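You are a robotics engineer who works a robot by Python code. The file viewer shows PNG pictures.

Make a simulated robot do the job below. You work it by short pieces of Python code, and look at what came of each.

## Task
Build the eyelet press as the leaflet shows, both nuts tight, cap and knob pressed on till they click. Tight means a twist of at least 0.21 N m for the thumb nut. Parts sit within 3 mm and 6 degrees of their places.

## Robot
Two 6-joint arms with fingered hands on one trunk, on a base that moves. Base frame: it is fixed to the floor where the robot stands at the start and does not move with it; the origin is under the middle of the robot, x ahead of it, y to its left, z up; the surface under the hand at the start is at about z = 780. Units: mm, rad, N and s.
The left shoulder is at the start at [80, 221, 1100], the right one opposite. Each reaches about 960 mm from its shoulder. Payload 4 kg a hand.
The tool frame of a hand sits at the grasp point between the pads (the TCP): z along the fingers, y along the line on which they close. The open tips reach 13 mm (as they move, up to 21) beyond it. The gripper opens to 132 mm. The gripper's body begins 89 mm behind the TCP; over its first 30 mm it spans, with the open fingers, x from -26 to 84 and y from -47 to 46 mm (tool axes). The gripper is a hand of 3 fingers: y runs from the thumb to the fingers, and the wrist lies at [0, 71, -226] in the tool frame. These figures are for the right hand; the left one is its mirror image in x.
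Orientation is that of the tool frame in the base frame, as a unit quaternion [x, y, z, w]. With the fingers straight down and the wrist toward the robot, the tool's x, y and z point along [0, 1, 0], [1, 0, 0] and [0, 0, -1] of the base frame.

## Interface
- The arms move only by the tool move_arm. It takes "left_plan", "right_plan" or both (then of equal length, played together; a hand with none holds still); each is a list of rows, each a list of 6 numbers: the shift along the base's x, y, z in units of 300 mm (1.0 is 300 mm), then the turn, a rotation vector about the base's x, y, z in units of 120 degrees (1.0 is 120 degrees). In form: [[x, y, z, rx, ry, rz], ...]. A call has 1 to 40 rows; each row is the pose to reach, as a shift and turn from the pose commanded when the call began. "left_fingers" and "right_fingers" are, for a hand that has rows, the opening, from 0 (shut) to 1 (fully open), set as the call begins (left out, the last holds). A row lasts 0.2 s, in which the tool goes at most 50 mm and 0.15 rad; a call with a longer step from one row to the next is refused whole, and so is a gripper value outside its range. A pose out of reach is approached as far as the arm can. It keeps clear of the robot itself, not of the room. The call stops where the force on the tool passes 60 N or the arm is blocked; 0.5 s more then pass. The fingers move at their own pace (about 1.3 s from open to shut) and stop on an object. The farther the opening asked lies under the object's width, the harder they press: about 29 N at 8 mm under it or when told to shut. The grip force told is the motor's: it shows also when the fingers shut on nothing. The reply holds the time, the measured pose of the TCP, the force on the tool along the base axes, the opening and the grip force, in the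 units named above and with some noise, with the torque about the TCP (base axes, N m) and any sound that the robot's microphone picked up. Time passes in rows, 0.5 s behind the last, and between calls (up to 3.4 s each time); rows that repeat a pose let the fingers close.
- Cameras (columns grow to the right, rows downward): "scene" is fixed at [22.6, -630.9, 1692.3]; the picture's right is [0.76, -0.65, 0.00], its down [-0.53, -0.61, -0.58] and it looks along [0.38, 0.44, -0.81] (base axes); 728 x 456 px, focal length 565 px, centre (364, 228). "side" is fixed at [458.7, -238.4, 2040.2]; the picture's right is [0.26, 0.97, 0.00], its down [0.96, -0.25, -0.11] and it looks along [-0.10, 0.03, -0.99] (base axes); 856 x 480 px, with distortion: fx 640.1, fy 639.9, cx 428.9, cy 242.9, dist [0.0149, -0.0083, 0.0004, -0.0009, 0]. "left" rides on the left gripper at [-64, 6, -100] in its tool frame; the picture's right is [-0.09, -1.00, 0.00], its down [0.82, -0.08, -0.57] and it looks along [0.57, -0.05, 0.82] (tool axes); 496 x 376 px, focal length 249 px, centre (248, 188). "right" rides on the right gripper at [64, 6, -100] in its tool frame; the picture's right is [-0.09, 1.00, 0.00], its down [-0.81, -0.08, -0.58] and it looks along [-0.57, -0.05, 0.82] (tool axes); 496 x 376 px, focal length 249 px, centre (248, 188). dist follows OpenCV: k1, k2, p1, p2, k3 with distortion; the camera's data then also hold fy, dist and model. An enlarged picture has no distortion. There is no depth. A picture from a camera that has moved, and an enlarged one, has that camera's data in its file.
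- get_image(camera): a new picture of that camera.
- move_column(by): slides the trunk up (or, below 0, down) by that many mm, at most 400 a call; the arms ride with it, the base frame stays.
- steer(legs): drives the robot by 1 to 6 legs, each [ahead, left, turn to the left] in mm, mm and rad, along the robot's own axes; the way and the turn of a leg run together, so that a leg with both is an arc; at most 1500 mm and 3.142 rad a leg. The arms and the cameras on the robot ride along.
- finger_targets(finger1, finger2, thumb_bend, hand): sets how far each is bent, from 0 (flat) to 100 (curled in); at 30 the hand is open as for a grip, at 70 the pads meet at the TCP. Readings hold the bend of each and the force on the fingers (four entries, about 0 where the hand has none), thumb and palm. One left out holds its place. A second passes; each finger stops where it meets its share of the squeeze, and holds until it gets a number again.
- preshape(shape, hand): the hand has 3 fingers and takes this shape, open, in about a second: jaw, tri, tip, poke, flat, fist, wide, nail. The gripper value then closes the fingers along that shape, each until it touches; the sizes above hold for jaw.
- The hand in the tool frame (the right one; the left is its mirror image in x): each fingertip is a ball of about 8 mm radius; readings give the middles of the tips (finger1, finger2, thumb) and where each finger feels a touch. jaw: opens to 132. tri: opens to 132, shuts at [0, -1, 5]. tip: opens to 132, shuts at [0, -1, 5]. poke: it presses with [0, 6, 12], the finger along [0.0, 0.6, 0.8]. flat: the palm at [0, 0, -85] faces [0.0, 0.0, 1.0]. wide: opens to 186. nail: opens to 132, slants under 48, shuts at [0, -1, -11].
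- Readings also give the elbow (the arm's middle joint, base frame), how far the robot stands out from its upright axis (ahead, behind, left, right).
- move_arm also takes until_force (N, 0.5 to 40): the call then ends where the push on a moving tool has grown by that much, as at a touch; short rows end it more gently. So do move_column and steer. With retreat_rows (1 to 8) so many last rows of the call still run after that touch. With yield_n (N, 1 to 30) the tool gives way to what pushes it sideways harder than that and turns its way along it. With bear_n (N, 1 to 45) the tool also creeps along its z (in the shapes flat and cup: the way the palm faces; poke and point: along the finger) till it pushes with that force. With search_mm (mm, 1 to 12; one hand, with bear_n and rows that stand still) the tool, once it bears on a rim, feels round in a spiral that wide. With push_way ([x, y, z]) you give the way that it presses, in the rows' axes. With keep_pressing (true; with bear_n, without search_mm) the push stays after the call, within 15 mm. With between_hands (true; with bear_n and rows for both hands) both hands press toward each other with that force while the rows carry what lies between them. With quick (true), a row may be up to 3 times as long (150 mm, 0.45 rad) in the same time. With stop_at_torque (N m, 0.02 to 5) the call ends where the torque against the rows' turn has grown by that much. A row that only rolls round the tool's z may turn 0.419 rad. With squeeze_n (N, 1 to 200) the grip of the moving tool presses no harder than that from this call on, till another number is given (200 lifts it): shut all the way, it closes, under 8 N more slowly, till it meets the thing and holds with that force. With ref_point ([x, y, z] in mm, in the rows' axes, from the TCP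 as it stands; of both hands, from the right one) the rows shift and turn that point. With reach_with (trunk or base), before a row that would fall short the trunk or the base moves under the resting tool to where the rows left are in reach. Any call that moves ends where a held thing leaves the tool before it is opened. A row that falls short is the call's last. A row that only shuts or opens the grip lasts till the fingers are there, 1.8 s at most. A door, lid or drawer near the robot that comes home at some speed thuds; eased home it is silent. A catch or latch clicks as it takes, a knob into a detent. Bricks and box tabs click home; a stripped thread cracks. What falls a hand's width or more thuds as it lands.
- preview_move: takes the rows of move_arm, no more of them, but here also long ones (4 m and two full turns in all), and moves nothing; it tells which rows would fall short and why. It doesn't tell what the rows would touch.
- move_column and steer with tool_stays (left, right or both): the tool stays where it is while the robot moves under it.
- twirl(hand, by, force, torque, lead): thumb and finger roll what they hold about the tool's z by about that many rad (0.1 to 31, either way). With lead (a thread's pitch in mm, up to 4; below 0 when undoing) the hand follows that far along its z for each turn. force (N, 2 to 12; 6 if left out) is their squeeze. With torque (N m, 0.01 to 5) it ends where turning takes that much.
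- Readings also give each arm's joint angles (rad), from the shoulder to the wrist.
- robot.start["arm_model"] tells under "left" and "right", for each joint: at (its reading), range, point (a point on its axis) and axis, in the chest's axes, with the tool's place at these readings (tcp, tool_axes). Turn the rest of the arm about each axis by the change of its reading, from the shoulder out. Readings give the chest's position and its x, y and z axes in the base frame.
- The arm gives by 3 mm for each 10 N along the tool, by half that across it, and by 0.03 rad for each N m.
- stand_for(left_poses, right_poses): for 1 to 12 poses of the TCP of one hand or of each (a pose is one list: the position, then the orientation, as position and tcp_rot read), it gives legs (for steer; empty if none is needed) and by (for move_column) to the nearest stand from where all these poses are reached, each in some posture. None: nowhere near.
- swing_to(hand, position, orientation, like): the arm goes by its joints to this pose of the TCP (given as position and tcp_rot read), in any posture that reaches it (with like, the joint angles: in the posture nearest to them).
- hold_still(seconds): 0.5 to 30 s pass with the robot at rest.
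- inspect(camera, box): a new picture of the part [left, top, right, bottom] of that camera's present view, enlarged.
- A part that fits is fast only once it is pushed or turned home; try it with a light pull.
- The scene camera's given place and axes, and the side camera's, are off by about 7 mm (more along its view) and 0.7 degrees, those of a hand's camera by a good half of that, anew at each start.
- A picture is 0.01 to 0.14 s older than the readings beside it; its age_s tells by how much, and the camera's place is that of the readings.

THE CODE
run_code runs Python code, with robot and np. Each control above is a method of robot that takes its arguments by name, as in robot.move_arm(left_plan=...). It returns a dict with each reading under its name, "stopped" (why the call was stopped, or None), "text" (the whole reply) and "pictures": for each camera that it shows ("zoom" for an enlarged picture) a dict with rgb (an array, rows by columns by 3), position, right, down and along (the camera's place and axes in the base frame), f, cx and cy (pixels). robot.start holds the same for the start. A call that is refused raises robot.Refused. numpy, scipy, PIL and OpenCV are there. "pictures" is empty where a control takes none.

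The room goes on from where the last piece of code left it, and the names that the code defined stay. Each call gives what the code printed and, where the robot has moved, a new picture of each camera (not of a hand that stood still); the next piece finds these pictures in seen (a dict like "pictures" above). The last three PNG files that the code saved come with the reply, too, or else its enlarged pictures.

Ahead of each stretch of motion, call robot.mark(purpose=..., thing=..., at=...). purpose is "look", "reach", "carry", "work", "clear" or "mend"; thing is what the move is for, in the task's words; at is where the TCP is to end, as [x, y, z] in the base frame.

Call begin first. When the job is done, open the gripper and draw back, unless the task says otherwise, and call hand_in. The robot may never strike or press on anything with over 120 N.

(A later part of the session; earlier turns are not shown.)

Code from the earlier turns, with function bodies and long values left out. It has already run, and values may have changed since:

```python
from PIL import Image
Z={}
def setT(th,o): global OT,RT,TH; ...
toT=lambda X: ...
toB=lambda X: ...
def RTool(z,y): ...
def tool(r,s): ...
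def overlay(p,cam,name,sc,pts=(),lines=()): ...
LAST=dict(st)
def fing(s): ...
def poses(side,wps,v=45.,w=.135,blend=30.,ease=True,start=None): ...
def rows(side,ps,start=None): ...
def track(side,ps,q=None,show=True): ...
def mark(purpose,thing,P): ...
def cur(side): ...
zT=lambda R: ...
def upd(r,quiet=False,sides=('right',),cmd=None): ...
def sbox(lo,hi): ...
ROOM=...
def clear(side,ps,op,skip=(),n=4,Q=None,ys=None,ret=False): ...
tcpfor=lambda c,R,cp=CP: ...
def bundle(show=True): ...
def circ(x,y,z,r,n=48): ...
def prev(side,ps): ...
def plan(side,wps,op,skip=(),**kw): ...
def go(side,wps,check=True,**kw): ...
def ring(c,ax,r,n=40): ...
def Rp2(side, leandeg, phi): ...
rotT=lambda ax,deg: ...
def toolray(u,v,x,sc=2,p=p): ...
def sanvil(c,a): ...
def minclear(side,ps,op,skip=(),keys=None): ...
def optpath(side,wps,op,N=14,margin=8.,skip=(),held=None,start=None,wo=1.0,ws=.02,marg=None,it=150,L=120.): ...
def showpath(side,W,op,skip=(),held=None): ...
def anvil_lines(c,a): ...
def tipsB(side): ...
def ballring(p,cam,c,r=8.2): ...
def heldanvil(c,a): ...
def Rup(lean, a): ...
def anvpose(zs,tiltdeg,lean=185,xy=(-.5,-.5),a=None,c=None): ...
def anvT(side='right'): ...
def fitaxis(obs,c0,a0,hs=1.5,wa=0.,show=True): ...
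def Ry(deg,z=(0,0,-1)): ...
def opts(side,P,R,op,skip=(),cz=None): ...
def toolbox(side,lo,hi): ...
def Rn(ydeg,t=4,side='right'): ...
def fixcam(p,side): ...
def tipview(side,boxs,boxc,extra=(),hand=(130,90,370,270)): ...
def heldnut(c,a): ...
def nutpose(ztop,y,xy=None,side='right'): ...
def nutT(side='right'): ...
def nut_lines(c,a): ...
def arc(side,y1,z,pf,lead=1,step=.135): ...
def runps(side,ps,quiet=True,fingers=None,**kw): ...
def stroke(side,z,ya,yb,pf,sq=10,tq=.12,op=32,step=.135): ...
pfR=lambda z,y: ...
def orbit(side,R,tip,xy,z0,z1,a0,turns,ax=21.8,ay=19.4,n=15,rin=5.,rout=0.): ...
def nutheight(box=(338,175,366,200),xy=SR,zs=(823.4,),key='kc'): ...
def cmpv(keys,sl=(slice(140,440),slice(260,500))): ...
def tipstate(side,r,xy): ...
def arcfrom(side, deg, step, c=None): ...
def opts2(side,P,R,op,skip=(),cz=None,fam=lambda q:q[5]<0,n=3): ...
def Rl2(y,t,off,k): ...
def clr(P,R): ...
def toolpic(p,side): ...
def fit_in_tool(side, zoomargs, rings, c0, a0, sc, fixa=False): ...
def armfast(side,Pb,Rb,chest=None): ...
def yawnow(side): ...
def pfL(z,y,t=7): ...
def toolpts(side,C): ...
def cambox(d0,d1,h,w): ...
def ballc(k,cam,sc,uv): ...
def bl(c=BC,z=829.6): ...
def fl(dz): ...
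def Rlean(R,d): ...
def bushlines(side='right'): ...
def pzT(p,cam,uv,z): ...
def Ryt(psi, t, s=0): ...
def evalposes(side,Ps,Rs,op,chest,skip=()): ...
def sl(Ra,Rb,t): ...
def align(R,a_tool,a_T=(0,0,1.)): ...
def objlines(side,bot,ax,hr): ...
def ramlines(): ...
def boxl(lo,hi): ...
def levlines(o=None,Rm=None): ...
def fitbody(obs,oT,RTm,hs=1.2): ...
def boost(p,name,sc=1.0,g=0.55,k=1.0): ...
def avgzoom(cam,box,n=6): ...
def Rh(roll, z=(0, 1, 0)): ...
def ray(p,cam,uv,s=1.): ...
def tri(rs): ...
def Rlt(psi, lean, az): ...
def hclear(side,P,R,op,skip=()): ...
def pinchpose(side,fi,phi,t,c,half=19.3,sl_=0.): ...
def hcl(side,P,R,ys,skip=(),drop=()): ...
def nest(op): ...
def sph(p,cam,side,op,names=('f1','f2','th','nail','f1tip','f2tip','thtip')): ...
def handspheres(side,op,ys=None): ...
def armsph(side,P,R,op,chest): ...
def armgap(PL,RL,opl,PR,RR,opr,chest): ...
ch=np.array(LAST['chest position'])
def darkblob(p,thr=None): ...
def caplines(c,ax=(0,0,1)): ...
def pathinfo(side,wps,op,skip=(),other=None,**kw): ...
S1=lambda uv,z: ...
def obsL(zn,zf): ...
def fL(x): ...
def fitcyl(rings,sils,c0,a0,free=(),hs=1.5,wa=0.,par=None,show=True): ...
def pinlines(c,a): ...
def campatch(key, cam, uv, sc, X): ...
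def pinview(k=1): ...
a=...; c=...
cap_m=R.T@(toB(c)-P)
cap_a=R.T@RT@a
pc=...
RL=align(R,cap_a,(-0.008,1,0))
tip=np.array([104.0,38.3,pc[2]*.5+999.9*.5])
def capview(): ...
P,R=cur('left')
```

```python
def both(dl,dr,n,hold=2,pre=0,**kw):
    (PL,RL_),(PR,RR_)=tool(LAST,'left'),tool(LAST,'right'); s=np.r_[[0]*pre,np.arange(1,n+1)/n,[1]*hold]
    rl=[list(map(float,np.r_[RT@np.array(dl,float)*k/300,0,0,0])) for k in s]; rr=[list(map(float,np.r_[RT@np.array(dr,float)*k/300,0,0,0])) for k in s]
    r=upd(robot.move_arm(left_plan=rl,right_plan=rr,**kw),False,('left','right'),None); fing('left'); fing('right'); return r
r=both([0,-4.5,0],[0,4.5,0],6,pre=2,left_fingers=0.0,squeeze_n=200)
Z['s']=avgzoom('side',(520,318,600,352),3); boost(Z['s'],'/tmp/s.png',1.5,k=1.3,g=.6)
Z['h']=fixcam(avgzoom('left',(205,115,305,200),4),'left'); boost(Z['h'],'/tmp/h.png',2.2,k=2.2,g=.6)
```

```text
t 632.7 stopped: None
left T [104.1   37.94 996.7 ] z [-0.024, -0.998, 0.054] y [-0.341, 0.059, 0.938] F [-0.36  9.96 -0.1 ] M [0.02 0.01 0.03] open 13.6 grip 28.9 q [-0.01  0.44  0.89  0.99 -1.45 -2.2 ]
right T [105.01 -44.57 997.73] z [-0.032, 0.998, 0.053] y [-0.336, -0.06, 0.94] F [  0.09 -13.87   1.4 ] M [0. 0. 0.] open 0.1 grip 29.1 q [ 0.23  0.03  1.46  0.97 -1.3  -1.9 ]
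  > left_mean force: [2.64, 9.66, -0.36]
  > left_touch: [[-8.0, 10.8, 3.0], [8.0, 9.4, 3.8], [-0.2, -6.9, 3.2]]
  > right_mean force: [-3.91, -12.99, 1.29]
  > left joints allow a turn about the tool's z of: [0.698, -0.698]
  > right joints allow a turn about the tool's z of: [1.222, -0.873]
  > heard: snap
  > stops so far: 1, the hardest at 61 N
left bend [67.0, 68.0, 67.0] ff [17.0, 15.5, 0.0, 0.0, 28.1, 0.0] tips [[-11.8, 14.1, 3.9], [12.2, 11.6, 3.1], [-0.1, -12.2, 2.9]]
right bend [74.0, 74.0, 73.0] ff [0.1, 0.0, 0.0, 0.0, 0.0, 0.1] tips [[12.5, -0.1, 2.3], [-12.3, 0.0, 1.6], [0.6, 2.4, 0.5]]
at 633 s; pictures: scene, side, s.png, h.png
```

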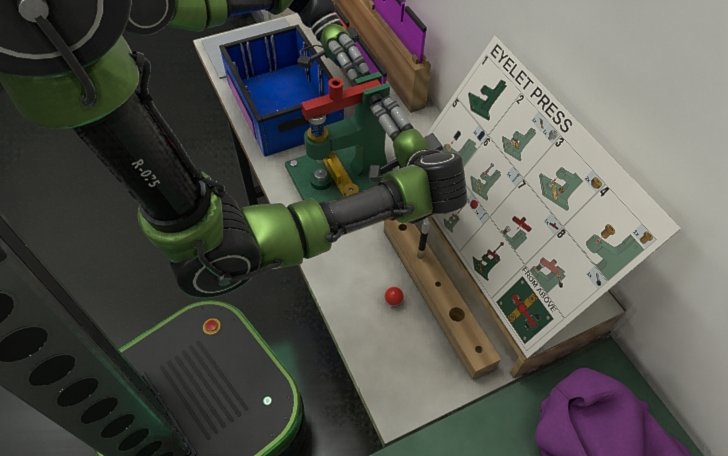

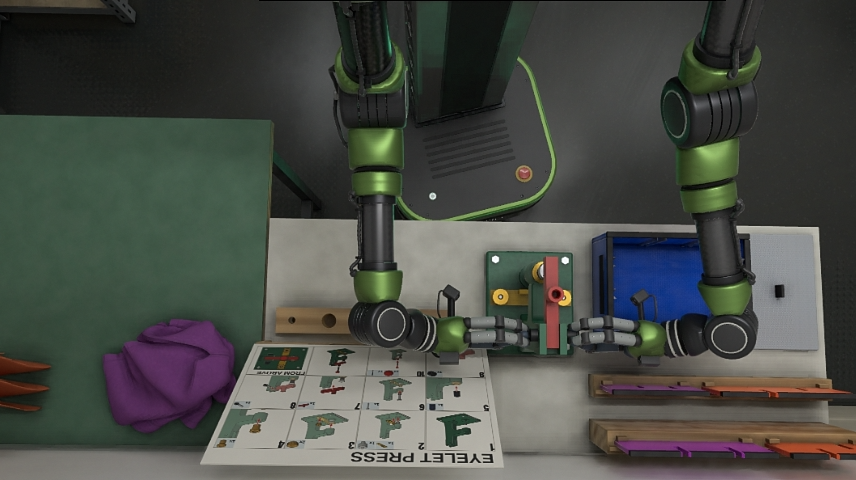

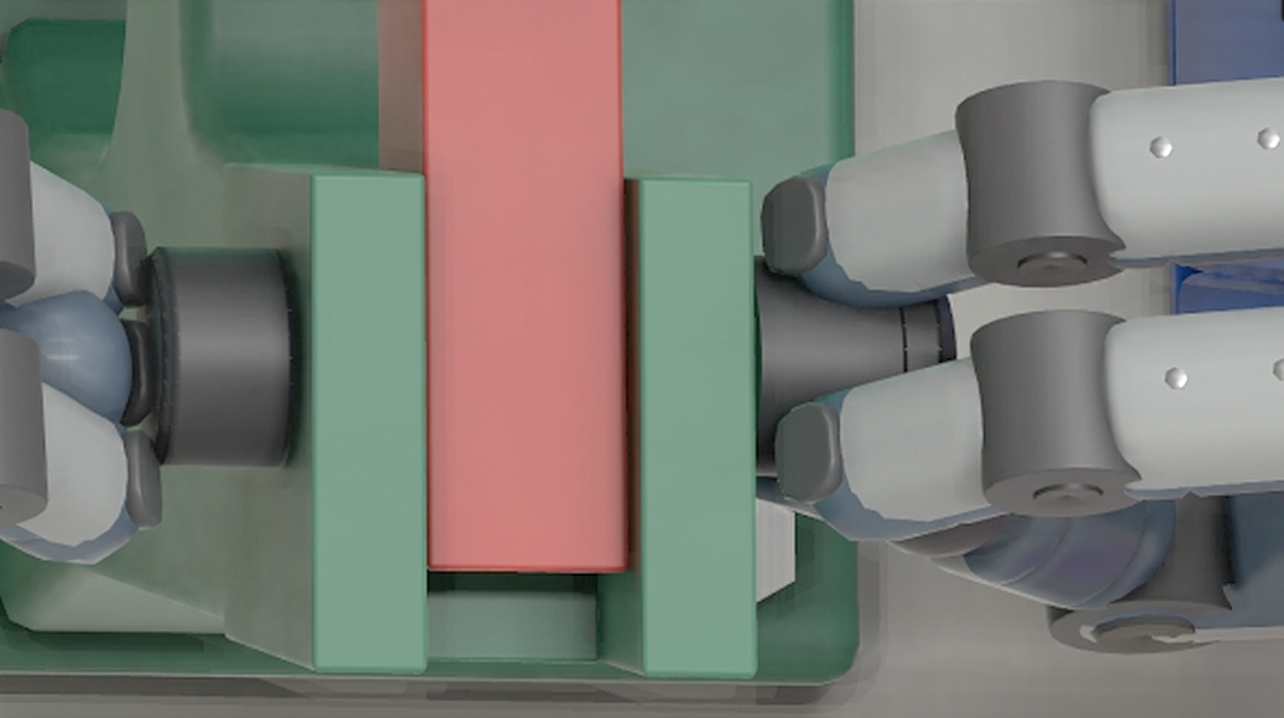

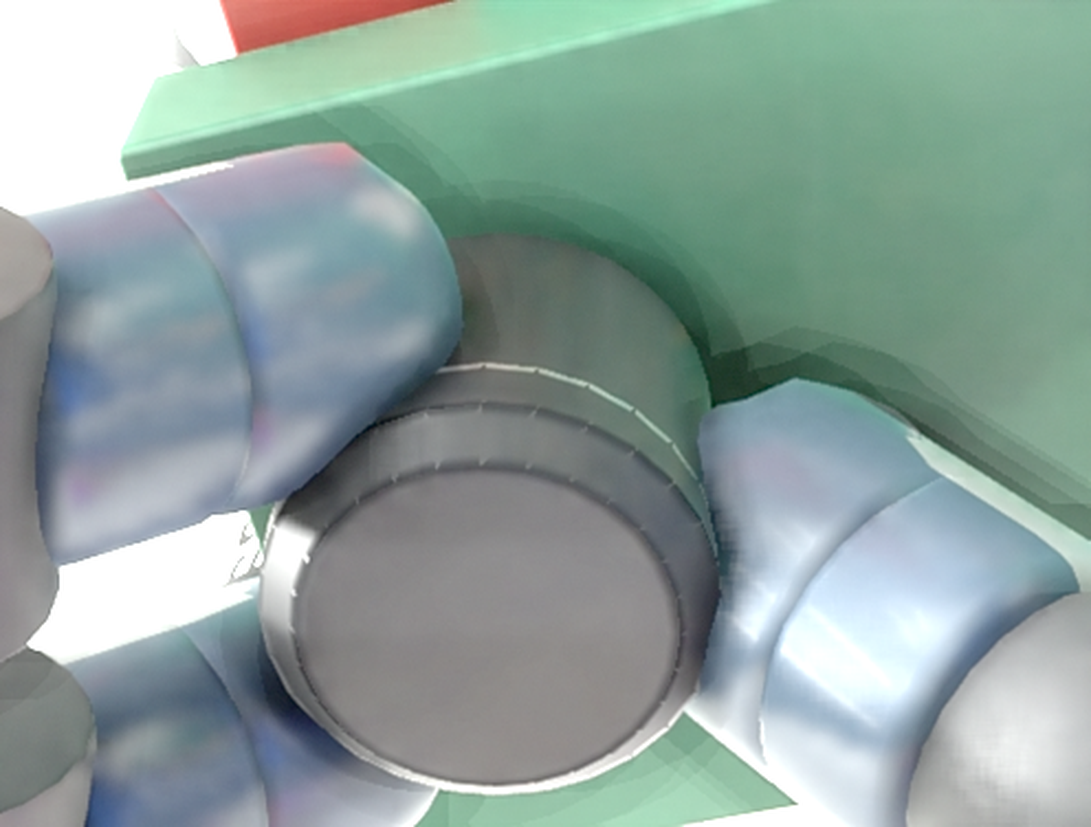

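```python
r=both([0,5.6,0],[0,-12,0],5,hold=3)
Z['s']=avgzoom('side',(520,318,600,352),3); boost(Z['s'],'/tmp/s.png',1.5,k=1.3,g=.6)
```

```text
t 634.4 stopped: None
left T [103.06  38.4  996.42] z [-0.027, -0.998, 0.053] y [-0.341, 0.06, 0.938] F [ 0.88 -3.18 -0.2 ] M [0.09 0.01 0.04] open 13.5 grip 29.3 q [-0.01  0.44  0.89  0.99 -1.45 -2.2 ]
right T [104.55 -52.85 996.78] z [-0.032, 0.998, 0.055] y [-0.334, -0.062, 0.941] F [-0.24 -0.27  0.4 ] M [0.03 0.01 0.  ] open 0.1 grip 29.1 q [ 0.25  0.03  1.46  0.98 -1.31 -1.92]
  > left_mean force: [0.45, -2.74, -0.69]
  > left_touch: [[-9.1, 11.8, 1.9], [7.9, 9.1, 2.2], [-0.5, -6.8, 2.8]]
  > right_mean force: [-0.5, -0.05, 0.34]
  > left joints allow a turn about the tool's z of: [0.698, -0.698]
  > right joints allow a turn about the tool's z of: [1.222, -0.873]
  > stops so far: 1, the hardest at 61 N
left bend [67.0, 68.0, 67.0] ff [17.2, 15.2, 0.1, 0.1, 28.3, 0.1] tips [[-11.8, 14.1, 3.9], [12.3, 11.9, 3.5], [-0.1, -12.2, 2.9]]
right bend [74.0, 74.0, 73.0] ff [0.0, 0.0, 0.1, 0.0, 0.0, 0.1] tips [[12.5, -0.1, 2.3], [-12.3, 0.0, 1.6], [0.6, 2.4, 0.5]]
at 634 s; pictures: scene, right, side, s.png
```

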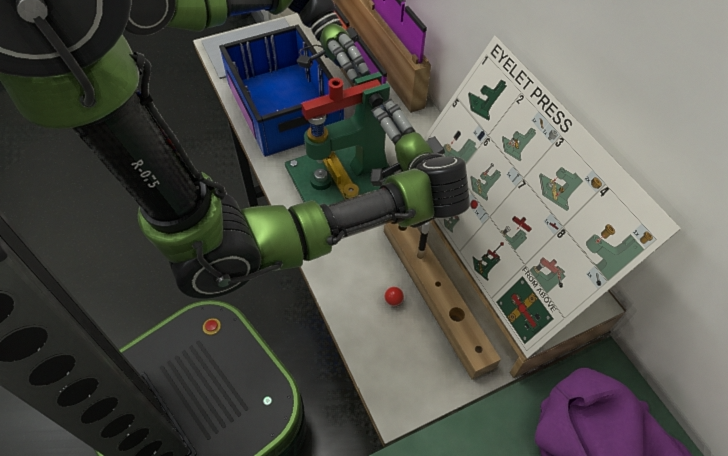

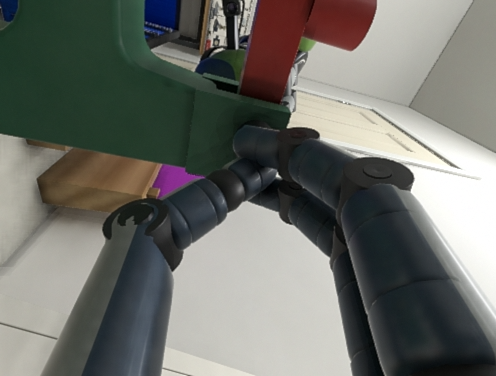

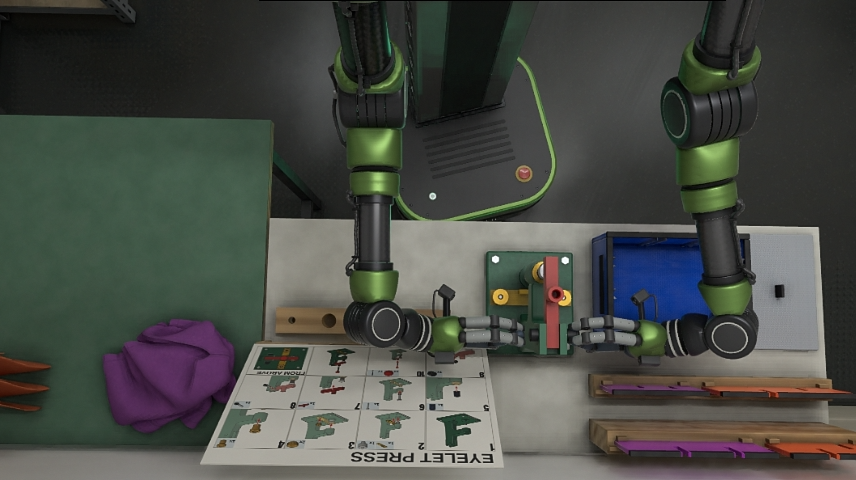

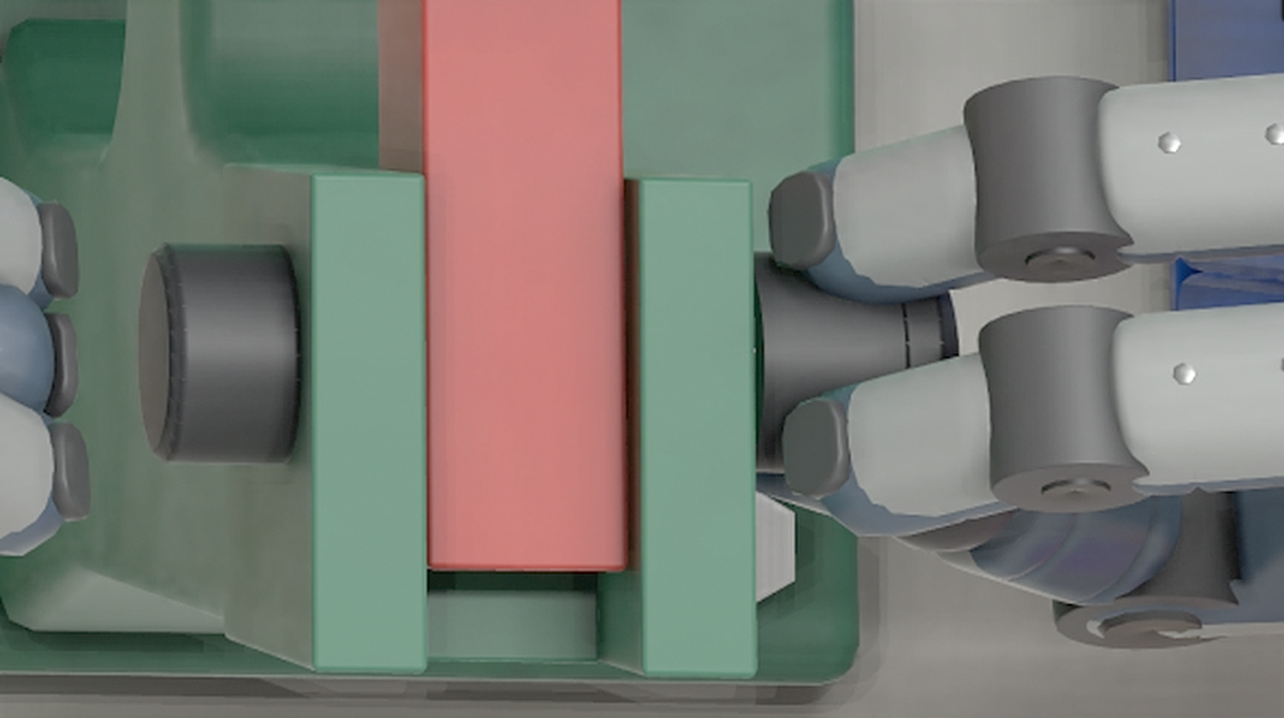

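```python
ROOM['pinon']=sbox([93,-35,989],[116,44,1012])
def Rs(A):
    a=np.radians(A); z=np.array([np.cos(a),np.sin(a),0]); return RTool(z,np.cross(z,[0,0,1]))
print(RT.T@Rs(0))
CR=np.array([0,0,4.5])
for cz in(1492,1580):
  c=np.r_[ch[:2],cz]; print('chest',cz)
  for A in range(-30,111,15):
    R=Rs(A); P1=tcpfor([90.8,-254.7,885],R,CR); P2=tcpfor([39.8,0.3,1150],R,CR); P3=P2-[0,0,40]
    e=evalposes('right',np.array([P1,P2,P3]),np.array([R]*3),30,c,('rod',)); print(A,[np.round(x,2).tolist() for x in (e[0],e[2],e[3],e[4],e[5])])
p=avgzoom('side',(250,340,440,375),2); Image.fromarray(p['rgb'].astype(np.uint8)).rotate(180).resize((1712,958),Image.LANCZOS).save('/tmp/s.png')
p=avgzoom('scene',(400,205,460,275),3); Z['c']=p; boost(p,'/tmp/c.png',1.8,g=.8)
```

```text
[[ 0.  0.  1.]
 [ 0. -1. -0.]
 [ 1.  0.  0.]]
chest 1492
-30 [[-0.29, -0.05, -0.06], [0.72, 1.11, 1.1], [87.3, 223.78, 195.44], [22.68, 88.37, 48.78], [67.71, 183.8, 161.83]]
-15 [[-0.35, -0.22, -0.22], [0.71, 0.81, 0.8], [94.55, 266.25, 235.43], [26.76, 88.37, 48.78], [69.79, 184.22, 162.3]]
0 [[-0.32, -0.36, -0.36], [1.06, 0.44, 0.41], [91.55, 299.22, 266.16], [28.05, 88.37, 48.78], [66.32, 184.38, 162.47]]
15 [[-0.22, -0.46, -0.46], [1.45, 0.17, 0.09], [78.64, 317.88, 283.42], [21.62, 88.37, 48.78], [61.83, 188.93, 167.5]]
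30 [[-0.07, -0.46, -0.46], [1.74, 0.66, 0.65], [57.24, 318.93, 284.38], [16.37, 88.37, 48.78], [61.7, 197.35, 176.75]]
45 [[0.12, -0.38, -0.38], [1.94, 1.16, 1.16], [29.52, 302.16, 268.89], [12.64, 88.37, 48.78], [61.7, 208.71, 189.12]]
60 [[0.47, -0.24, -0.24], [2.0, 1.55, 1.55], [-2.03, 270.59, 239.49], [8.43, 88.37, 48.78], [28.95, 204.14, 168.21]]
75 [[0.53, -0.07, -0.08], [2.14, 1.86, 1.86], [-34.92, 228.95, 200.34], [-11.73, 88.37, 48.78], [-5.57, 174.79, 146.8]]
90 [[0.58, 0.09, 0.09], [2.27, 2.11, 2.12], [-66.89, 182.03, 155.79], [-49.88, 88.37, 48.78], [-39.51, 121.3, 101.11]]
105 [[0.62, 0.26, 0.26], [2.37, 2.34, 2.35], [-95.99, 133.9, 109.72], [-43.45, 65.63, 45.44], [-37.67, 71.97, 51.78]]
chest 1580
-30 [[0.07, -0.05, -0.02], [1.15, 1.1, 1.1], [2.54, 159.57, 128.36], [22.68, 88.37, 48.78], [67.71, 183.8, 161.83]]
-15 [[-0.04, -0.21, -0.19], [1.1, 0.79, 0.81], [8.92, 196.81, 163.52], [26.76, 88.37, 48.78], [69.79, 184.22, 162.3]]
0 [[0.0, -0.35, -0.32], [1.28, 0.41, 0.45], [6.28, 225.15, 190.07], [28.05, 88.37, 48.78], [66.32, 184.38, 162.47]]
15 [[0.18, -0.44, -0.41], [1.51, 0.14, 0.23], [-5.11, 240.92, 204.77], [21.62, 88.37, 48.78], [61.83, 188.93, 167.5]]
30 [[0.26, -0.44, -0.41], [1.66, 0.66, 0.68], [-24.11, 241.8, 205.59], [16.37, 88.37, 48.78], [61.7, 197.35, 176.75]]
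45 [[0.34, -0.36, -0.34], [1.82, 1.16, 1.16], [-48.9, 227.64, 192.4], [12.64, 88.37, 48.78], [61.7, 208.71, 189.12]]
60 [[0.41, -0.23, -0.2], [1.96, 1.55, 1.55], [-77.36, 200.57, 167.05], [8.43, 88.37, 48.78], [28.95, 204.14, 168.21]]
75 [[0.47, -0.07, -0.04], [2.1, 1.86, 1.86], [-107.27, 164.15, 132.69], [-11.73, 88.37, 48.78], [-5.57, 174.79, 146.8]]
90 [[0.52, 0.1, 0.13], [2.22, 2.12, 2.11], [-136.55, 122.29, 92.93], [-49.88, 88.37, 48.78], [-39.51, 121.3, 101.11]]
105 [[0.56, 0.29, 0.33], [2.31, 2.34, 2.31], [-163.36, 78.61, 51.17], [-43.45, 65.63, 45.44], [-43.47, 71.97, 51.78]]
at 634 s; pictures: s.png, c.png
```

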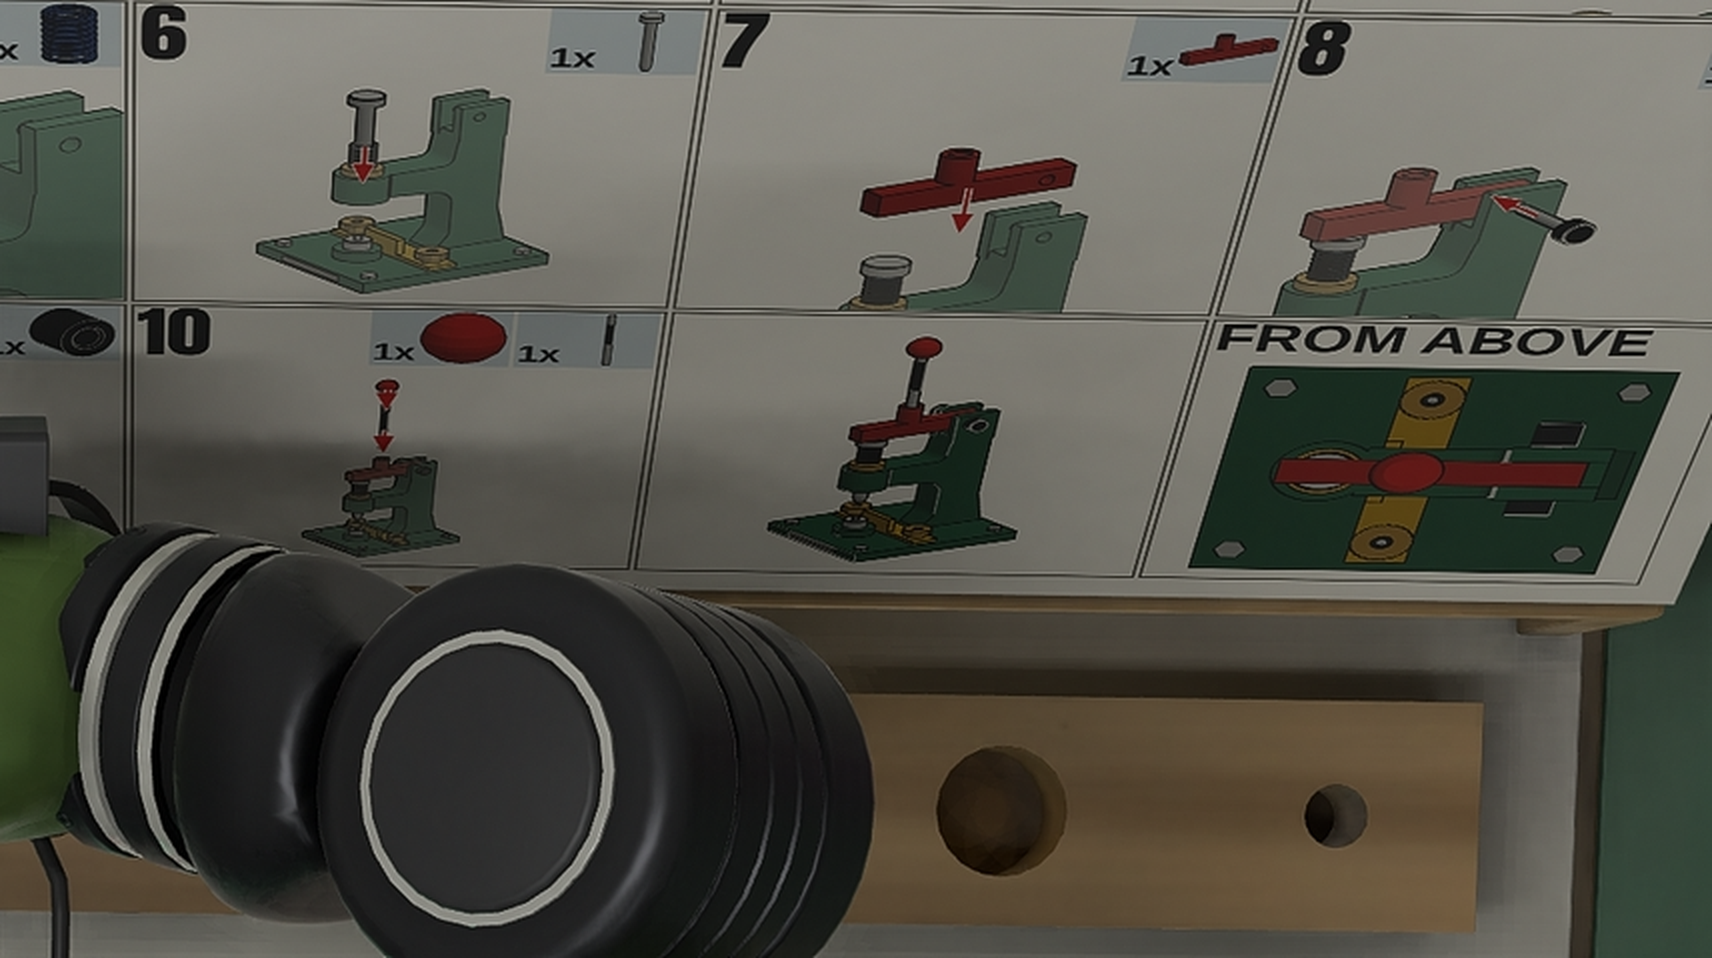

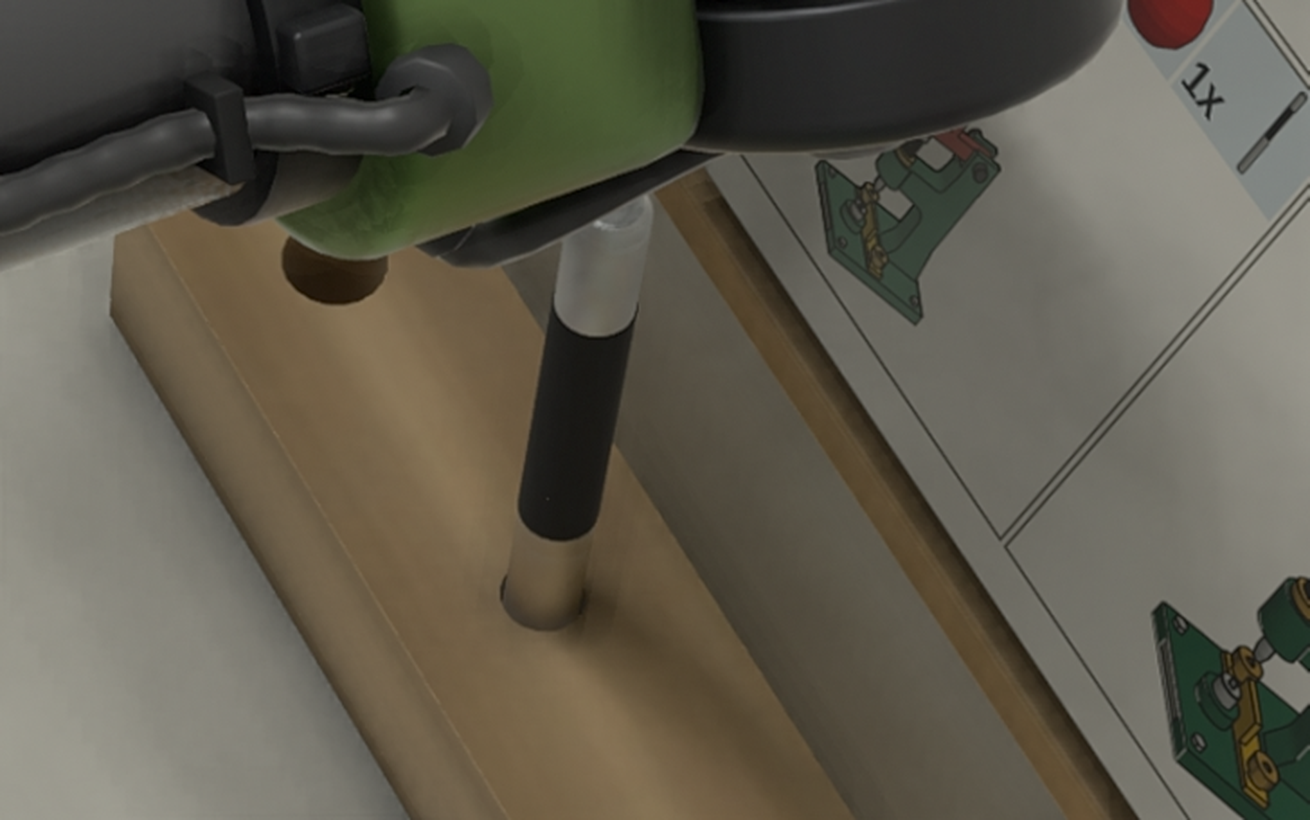

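```python
Rr=Rs(30); Pr=tcpfor([90.8,-254.7,882],Rr,CR); zr=zT(Rr); print(Pr)
P,R=cur('right')
wr=[([100,-100,1000],sl(R,Rr,.08)),([55,-200,995],sl(R,Rr,.5)),([22,-280,935],sl(R,Rr,.9)),(Pr-45*zr+[0,0,2],Rr),(Pr-26*zr,Rr)]
psr=pathinfo('right',wr,34,blend=20); Q=track('right',psr); print(prev('right',psr)); clear('right',psr,34,Q=Q)
PL,RL=cur('left')
wl=[(PL+[0,45,2],None),([30,200,1060],Rlt(-110,60,120))]
psl=[(toB(PL+[0,-.8,0]),RL)]*2+poses('left',wl,blend=15); Q=track('left',psl); print(prev('left',psl)); clear('left',psl[2:],34,Q=Q[2:])
```

```text
[  86.9  -256.95  882.  ]
0 [103. -69. 998.] q2 0.03 q6 1.36 spare 132 hand 23 arm 86 
1 [  99.  -99. 1000.] q2 0.02 q6 1.44 spare 129 hand 22 arm 92 
2 [  93. -116.  999.] q2 -0.00 q6 1.50 spare 127 hand 9 arm 95 
3 [  86. -130.  998.] q2 -0.02 q6 1.55 spare 125 hand 5 arm 101 
4 [  80. -145.  998.] q2 -0.05 q6 1.60 spare 124 hand 13 arm 110 
5 [  73. -160.  997.] q2 -0.07 q6 1.65 spare 123 hand 24 arm 121 
6 [  66. -175.  996.] q2 -0.09 q6 1.70 spare 123 hand 30 arm 133 
7 [  60. -190.  996.] q2 -0.12 q6 1.75 spare 124 hand 46 arm 140 
8 [  54. -204.  992.] q2 -0.14 q6 1.80 spare 123 hand 63 arm 141 
9 [  48. -216.  983.] q2 -0.15 q6 1.83 spare 118 hand 63 arm 141 
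10 [  43. -228.  974.] q2 -0.16 q6 1.87 spare 113 hand 51 arm 130 
11 [  38. -241.  964.] q2 -0.17 q6 1.90 spare 109 hand 41 arm 121 
12 [  33. -253.  955.] q2 -0.18 q6 1.93 spare 106 hand 36 arm 113 
13 [  28. -266.  946.] q2 -0.19 q6 1.96 spare 104 hand 37 arm 107 
14 [  24. -277.  935.] q2 -0.20 q6 1.98 spare 101 hand 46 arm 102 
15 [  36. -280.  908.] q2 -0.16 q6 1.92 spare 82 hand 42 arm 80 
16 [  51. -277.  886.] q2 -0.12 q6 1.85 spare 64 hand 32 arm 62 
17 [  64. -270.  882.] q2 -0.09 q6 1.80 spare 59 hand 21 arm 59 
18 rows, max err 0.0 qmin [ 0.29 -0.2   1.03  0.99 -1.98 -1.9 ] qmax [ 1.04  0.02  1.44  1.39 -1.35 -0.66] qend [ 0.91 -0.1   1.03  1.39 -1.81 -0.66] max dq 0.11
every row is in reach
clear: [('rod', (5.4, 'palm', 3)), ('pinon', (23.1, 'thtip', 0)), ('fork', (29.7, 'nail', 0)), ('col', (32.2, 'nail', 0))]
11 rows, max err 0.0 qmin [-0.01 -0.01  0.83  0.49 -1.51 -2.25] qmax [ 0.27  0.47  1.96  0.99 -1.4  -2.11] qend [ 0.27 -0.01  1.96  0.49 -1.4  -2.12] max dq 0.25
every row is in reach
clear: [('pinon', (7.6, 'f1tip', 0)), ('fork', (19.3, 'nail', 0)), ('col', (21.8, 'nail', 0)), ('lever', (34.0, 'nail', 0))]
at 634 s; pictures: scene, side
```

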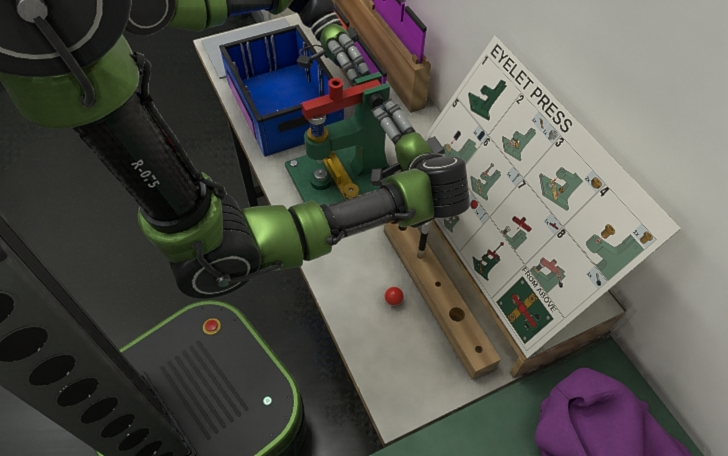

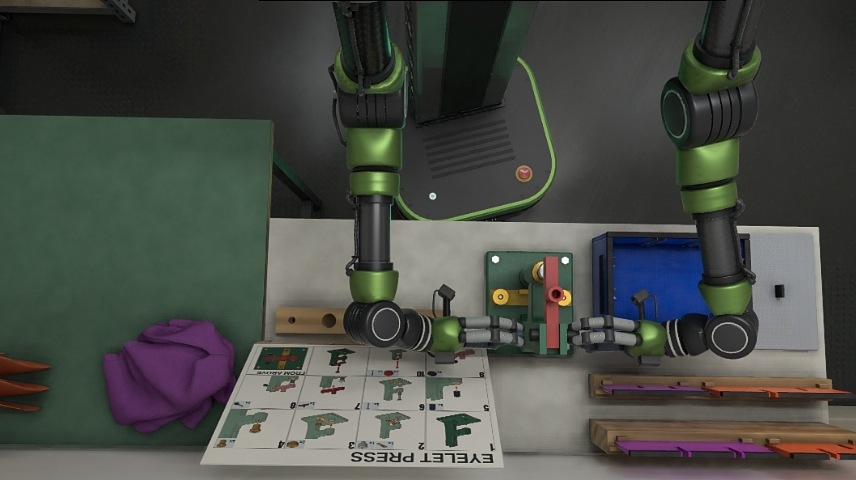

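```python
Rm=Rs(22)
wr=[([92,-90,1012],sl(R,Rm,.08)),([45,-175,1015],sl(R,Rm,.5)),([20,-268,940],sl(R,Rm,.92)),(Pr-48*zr+[0,3,3],Rs(27)),(Pr-26*zr,Rr)]
psr=poses('right',wr,blend=20); Q=track('right',psr); print(prev('right',psr)); o=clear('right',psr,34,Q=Q,ret=True); print(o[:4]); assert o[0][1][0]>14
n=len(psr)
for v in np.arange(45,10,-.5):
    psl=[(toB(PL+[0,-.8,0]),RL)]*2+poses('left',wl,v=v,w=.135*v/45,blend=15)
    if len(psl)>=n: break
psr+= [psr[-1]]*(len(psl)-n); print(len(psl),len(psr))
mark('reach','handle rod',Pr)
r=upd(robot.move_arm(left_plan=rows('left',psl),right_plan=rows('right',psr),left_fingers=0.27,right_fingers=0.18),False,('left','right'),{'left':psl[-1],'right':psr[-1]}); fing('right')
rodl=[circ(90.8,-254.7,z,6.2) for z in(820.3,845,900,922)]
tipview('right',(365,295,425,345),(395,205,455,270),rodl,hand=(150,60,370,280))
```

```text
18 rows, max err 0.0 qmin [ 0.28 -0.32  1.03  1.   -1.84 -1.89] qmax [ 1.    0.01  1.53  1.39 -1.35 -0.65] qend [ 0.91 -0.1   1.03  1.39 -1.81 -0.66] max dq 0.16
every row is in reach
[('pinon', (17.7, 'nail', 0)), ('rod', (20.8, 'thtip', 17)), ('fork', (26.2, 'nail', 0)), ('col', (28.7, 'nail', 0))]
18 18
t 638.7 stopped: None
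left T [  29.73  201.47 1059.73] z [0.435, -0.751, -0.496] y [-0.505, -0.66, 0.556] F [-0.03  1.24  0.6 ] M [-0.    0.01  0.  ] open 36.8 grip 0.1 q [ 0.27 -0.01  1.97  0.5  -1.4  -2.12]
right T [  64.4  -270.82  882.63] z [0.865, 0.502, -0.007] y [0.502, -0.865, 0.008] F [0.41 0.01 0.5 ] M [ 0.   -0.01  0.  ] open 32.4 grip 0.2 q [ 0.92 -0.1   1.05  1.38 -1.81 -0.65]
  > left joints allow a turn about the tool's z of: [0.698, -0.873]
  > right joints allow a turn about the tool's z of: [2.443, -1.745]
  > stops so far: 1, the hardest at 61 N
right bend [60.0, 60.0, 60.0] ff [0.1, 0.0, 0.1, 0.0, 0.1, 0.0] tips [[12.4, 25.3, 5.3], [-11.9, 23.6, 4.2], [-0.1, -25.9, 4.8]]
at 639 s; pictures: scene, right, left, side, vs.png, vc.png, vh.png
```

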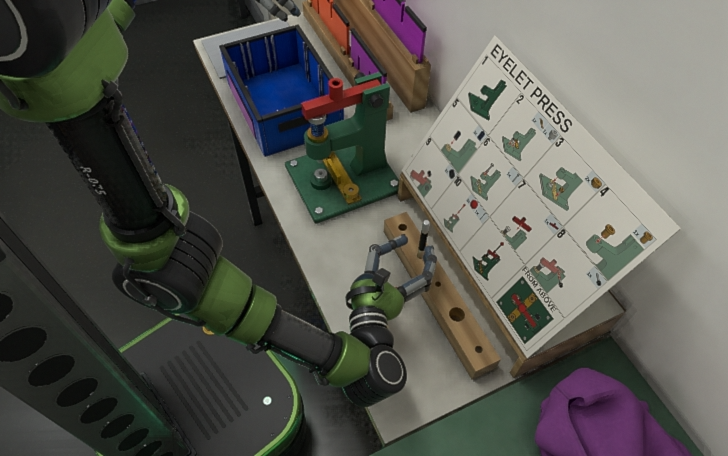

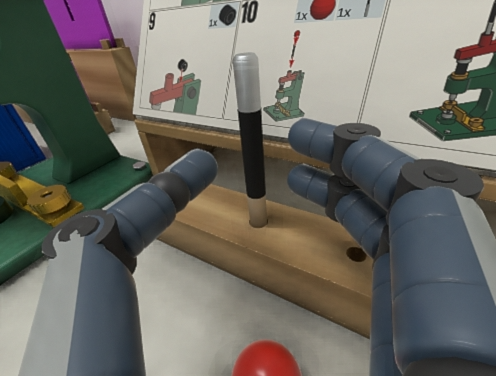

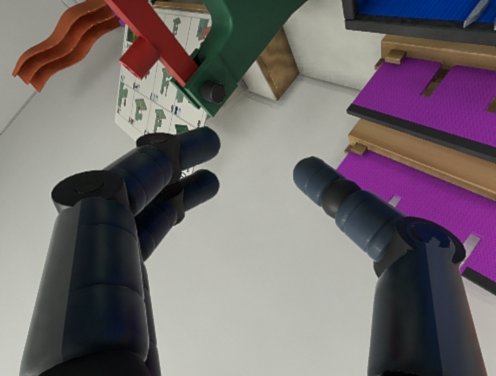

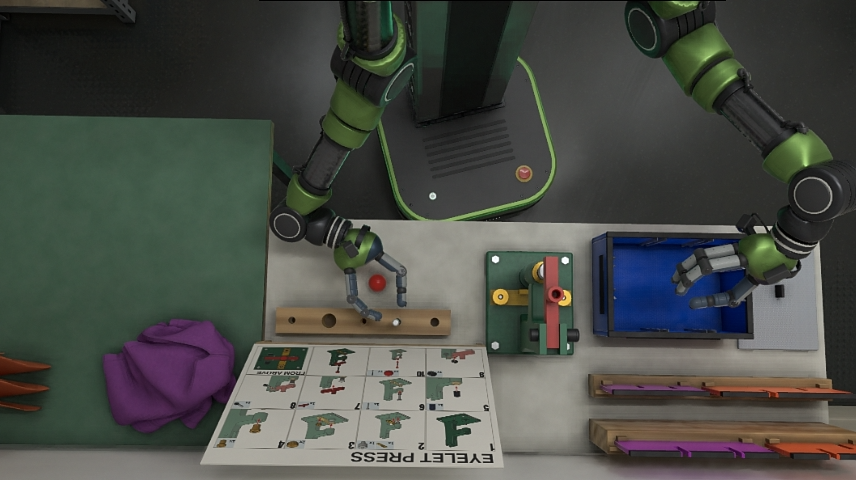

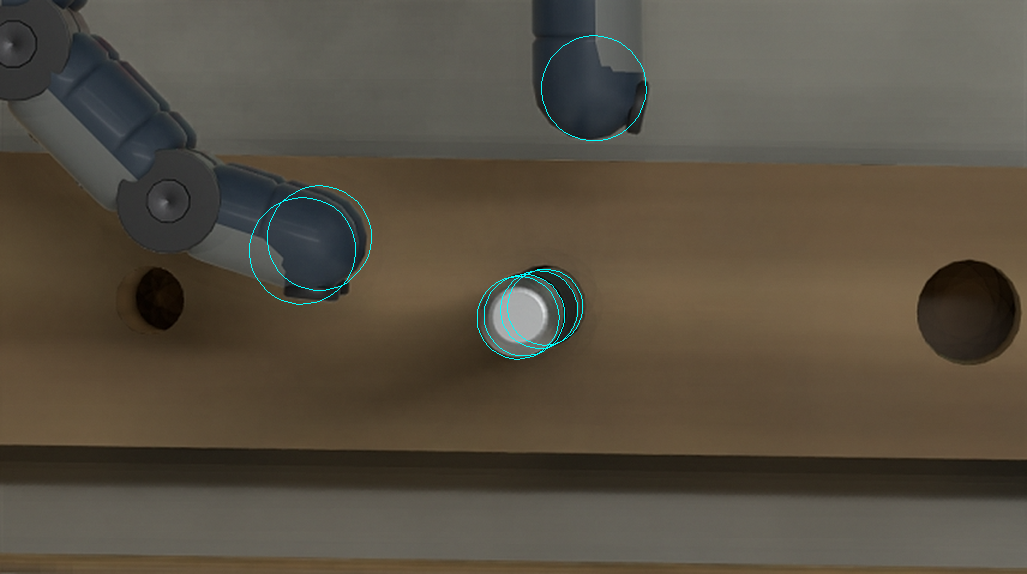

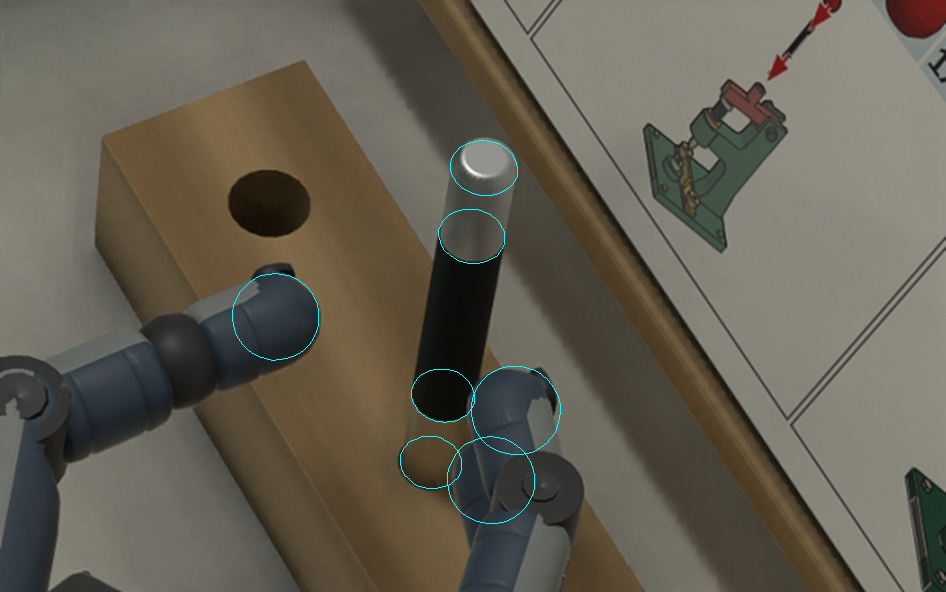

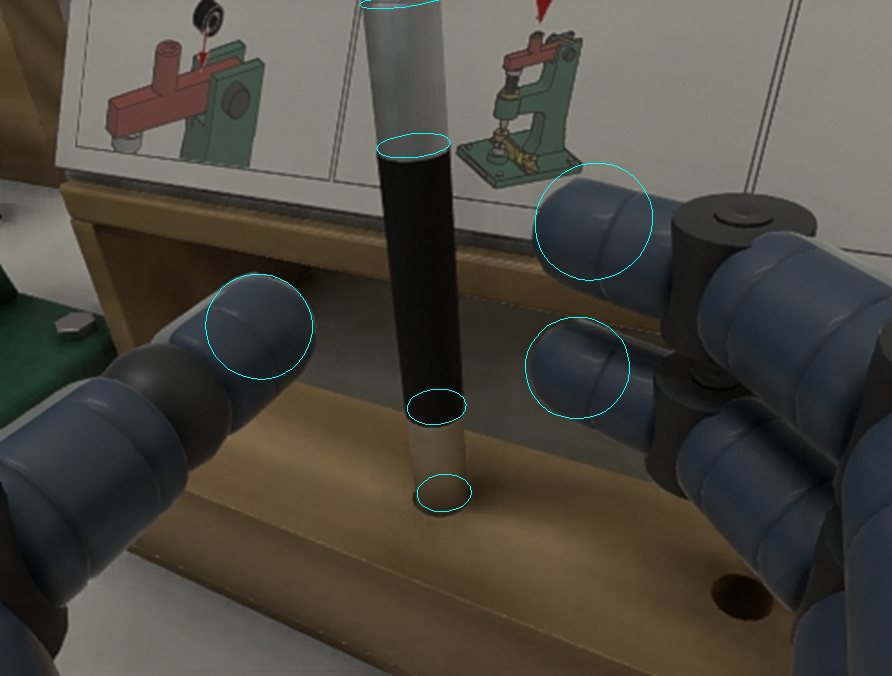

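```python
Pr=tcpfor([90.7,-254.4,882],Rr,np.array([0,0,3.8]))
r=go('right',[(Pr,Rr)],v=9,until_force=4,hold=1)
rodl=[circ(90.7,-254.4,z,6.2) for z in(870,882,894)]
tipview('right',(378,305,412,335),(405,215,445,260),rodl,hand=(170,100,330,230))
P,R=cur('right'); print('rod in tool',R.T@RT@(np.array([90.7,-254.4,882])-P))
```

```text
t 640.3 stopped: None
right T [  87.72 -255.24  881.68] z [0.864, 0.503, -0.0] y [0.503, -0.864, 0.003] F [0.65 0.28 0.9 ] M [ 0.01 -0.03  0.02] open 32.4 grip 0.1 q [ 0.82 -0.06  1.    1.44 -1.74 -0.65]
  > right joints allow a turn about the tool's z of: [2.094, -2.269]
  > stops so far: 1, the hardest at 61 N
rod in tool [0.11 0.27 3.52]
at 640 s; pictures: scene, right, side, vs.png, vc.png, vh.png
```

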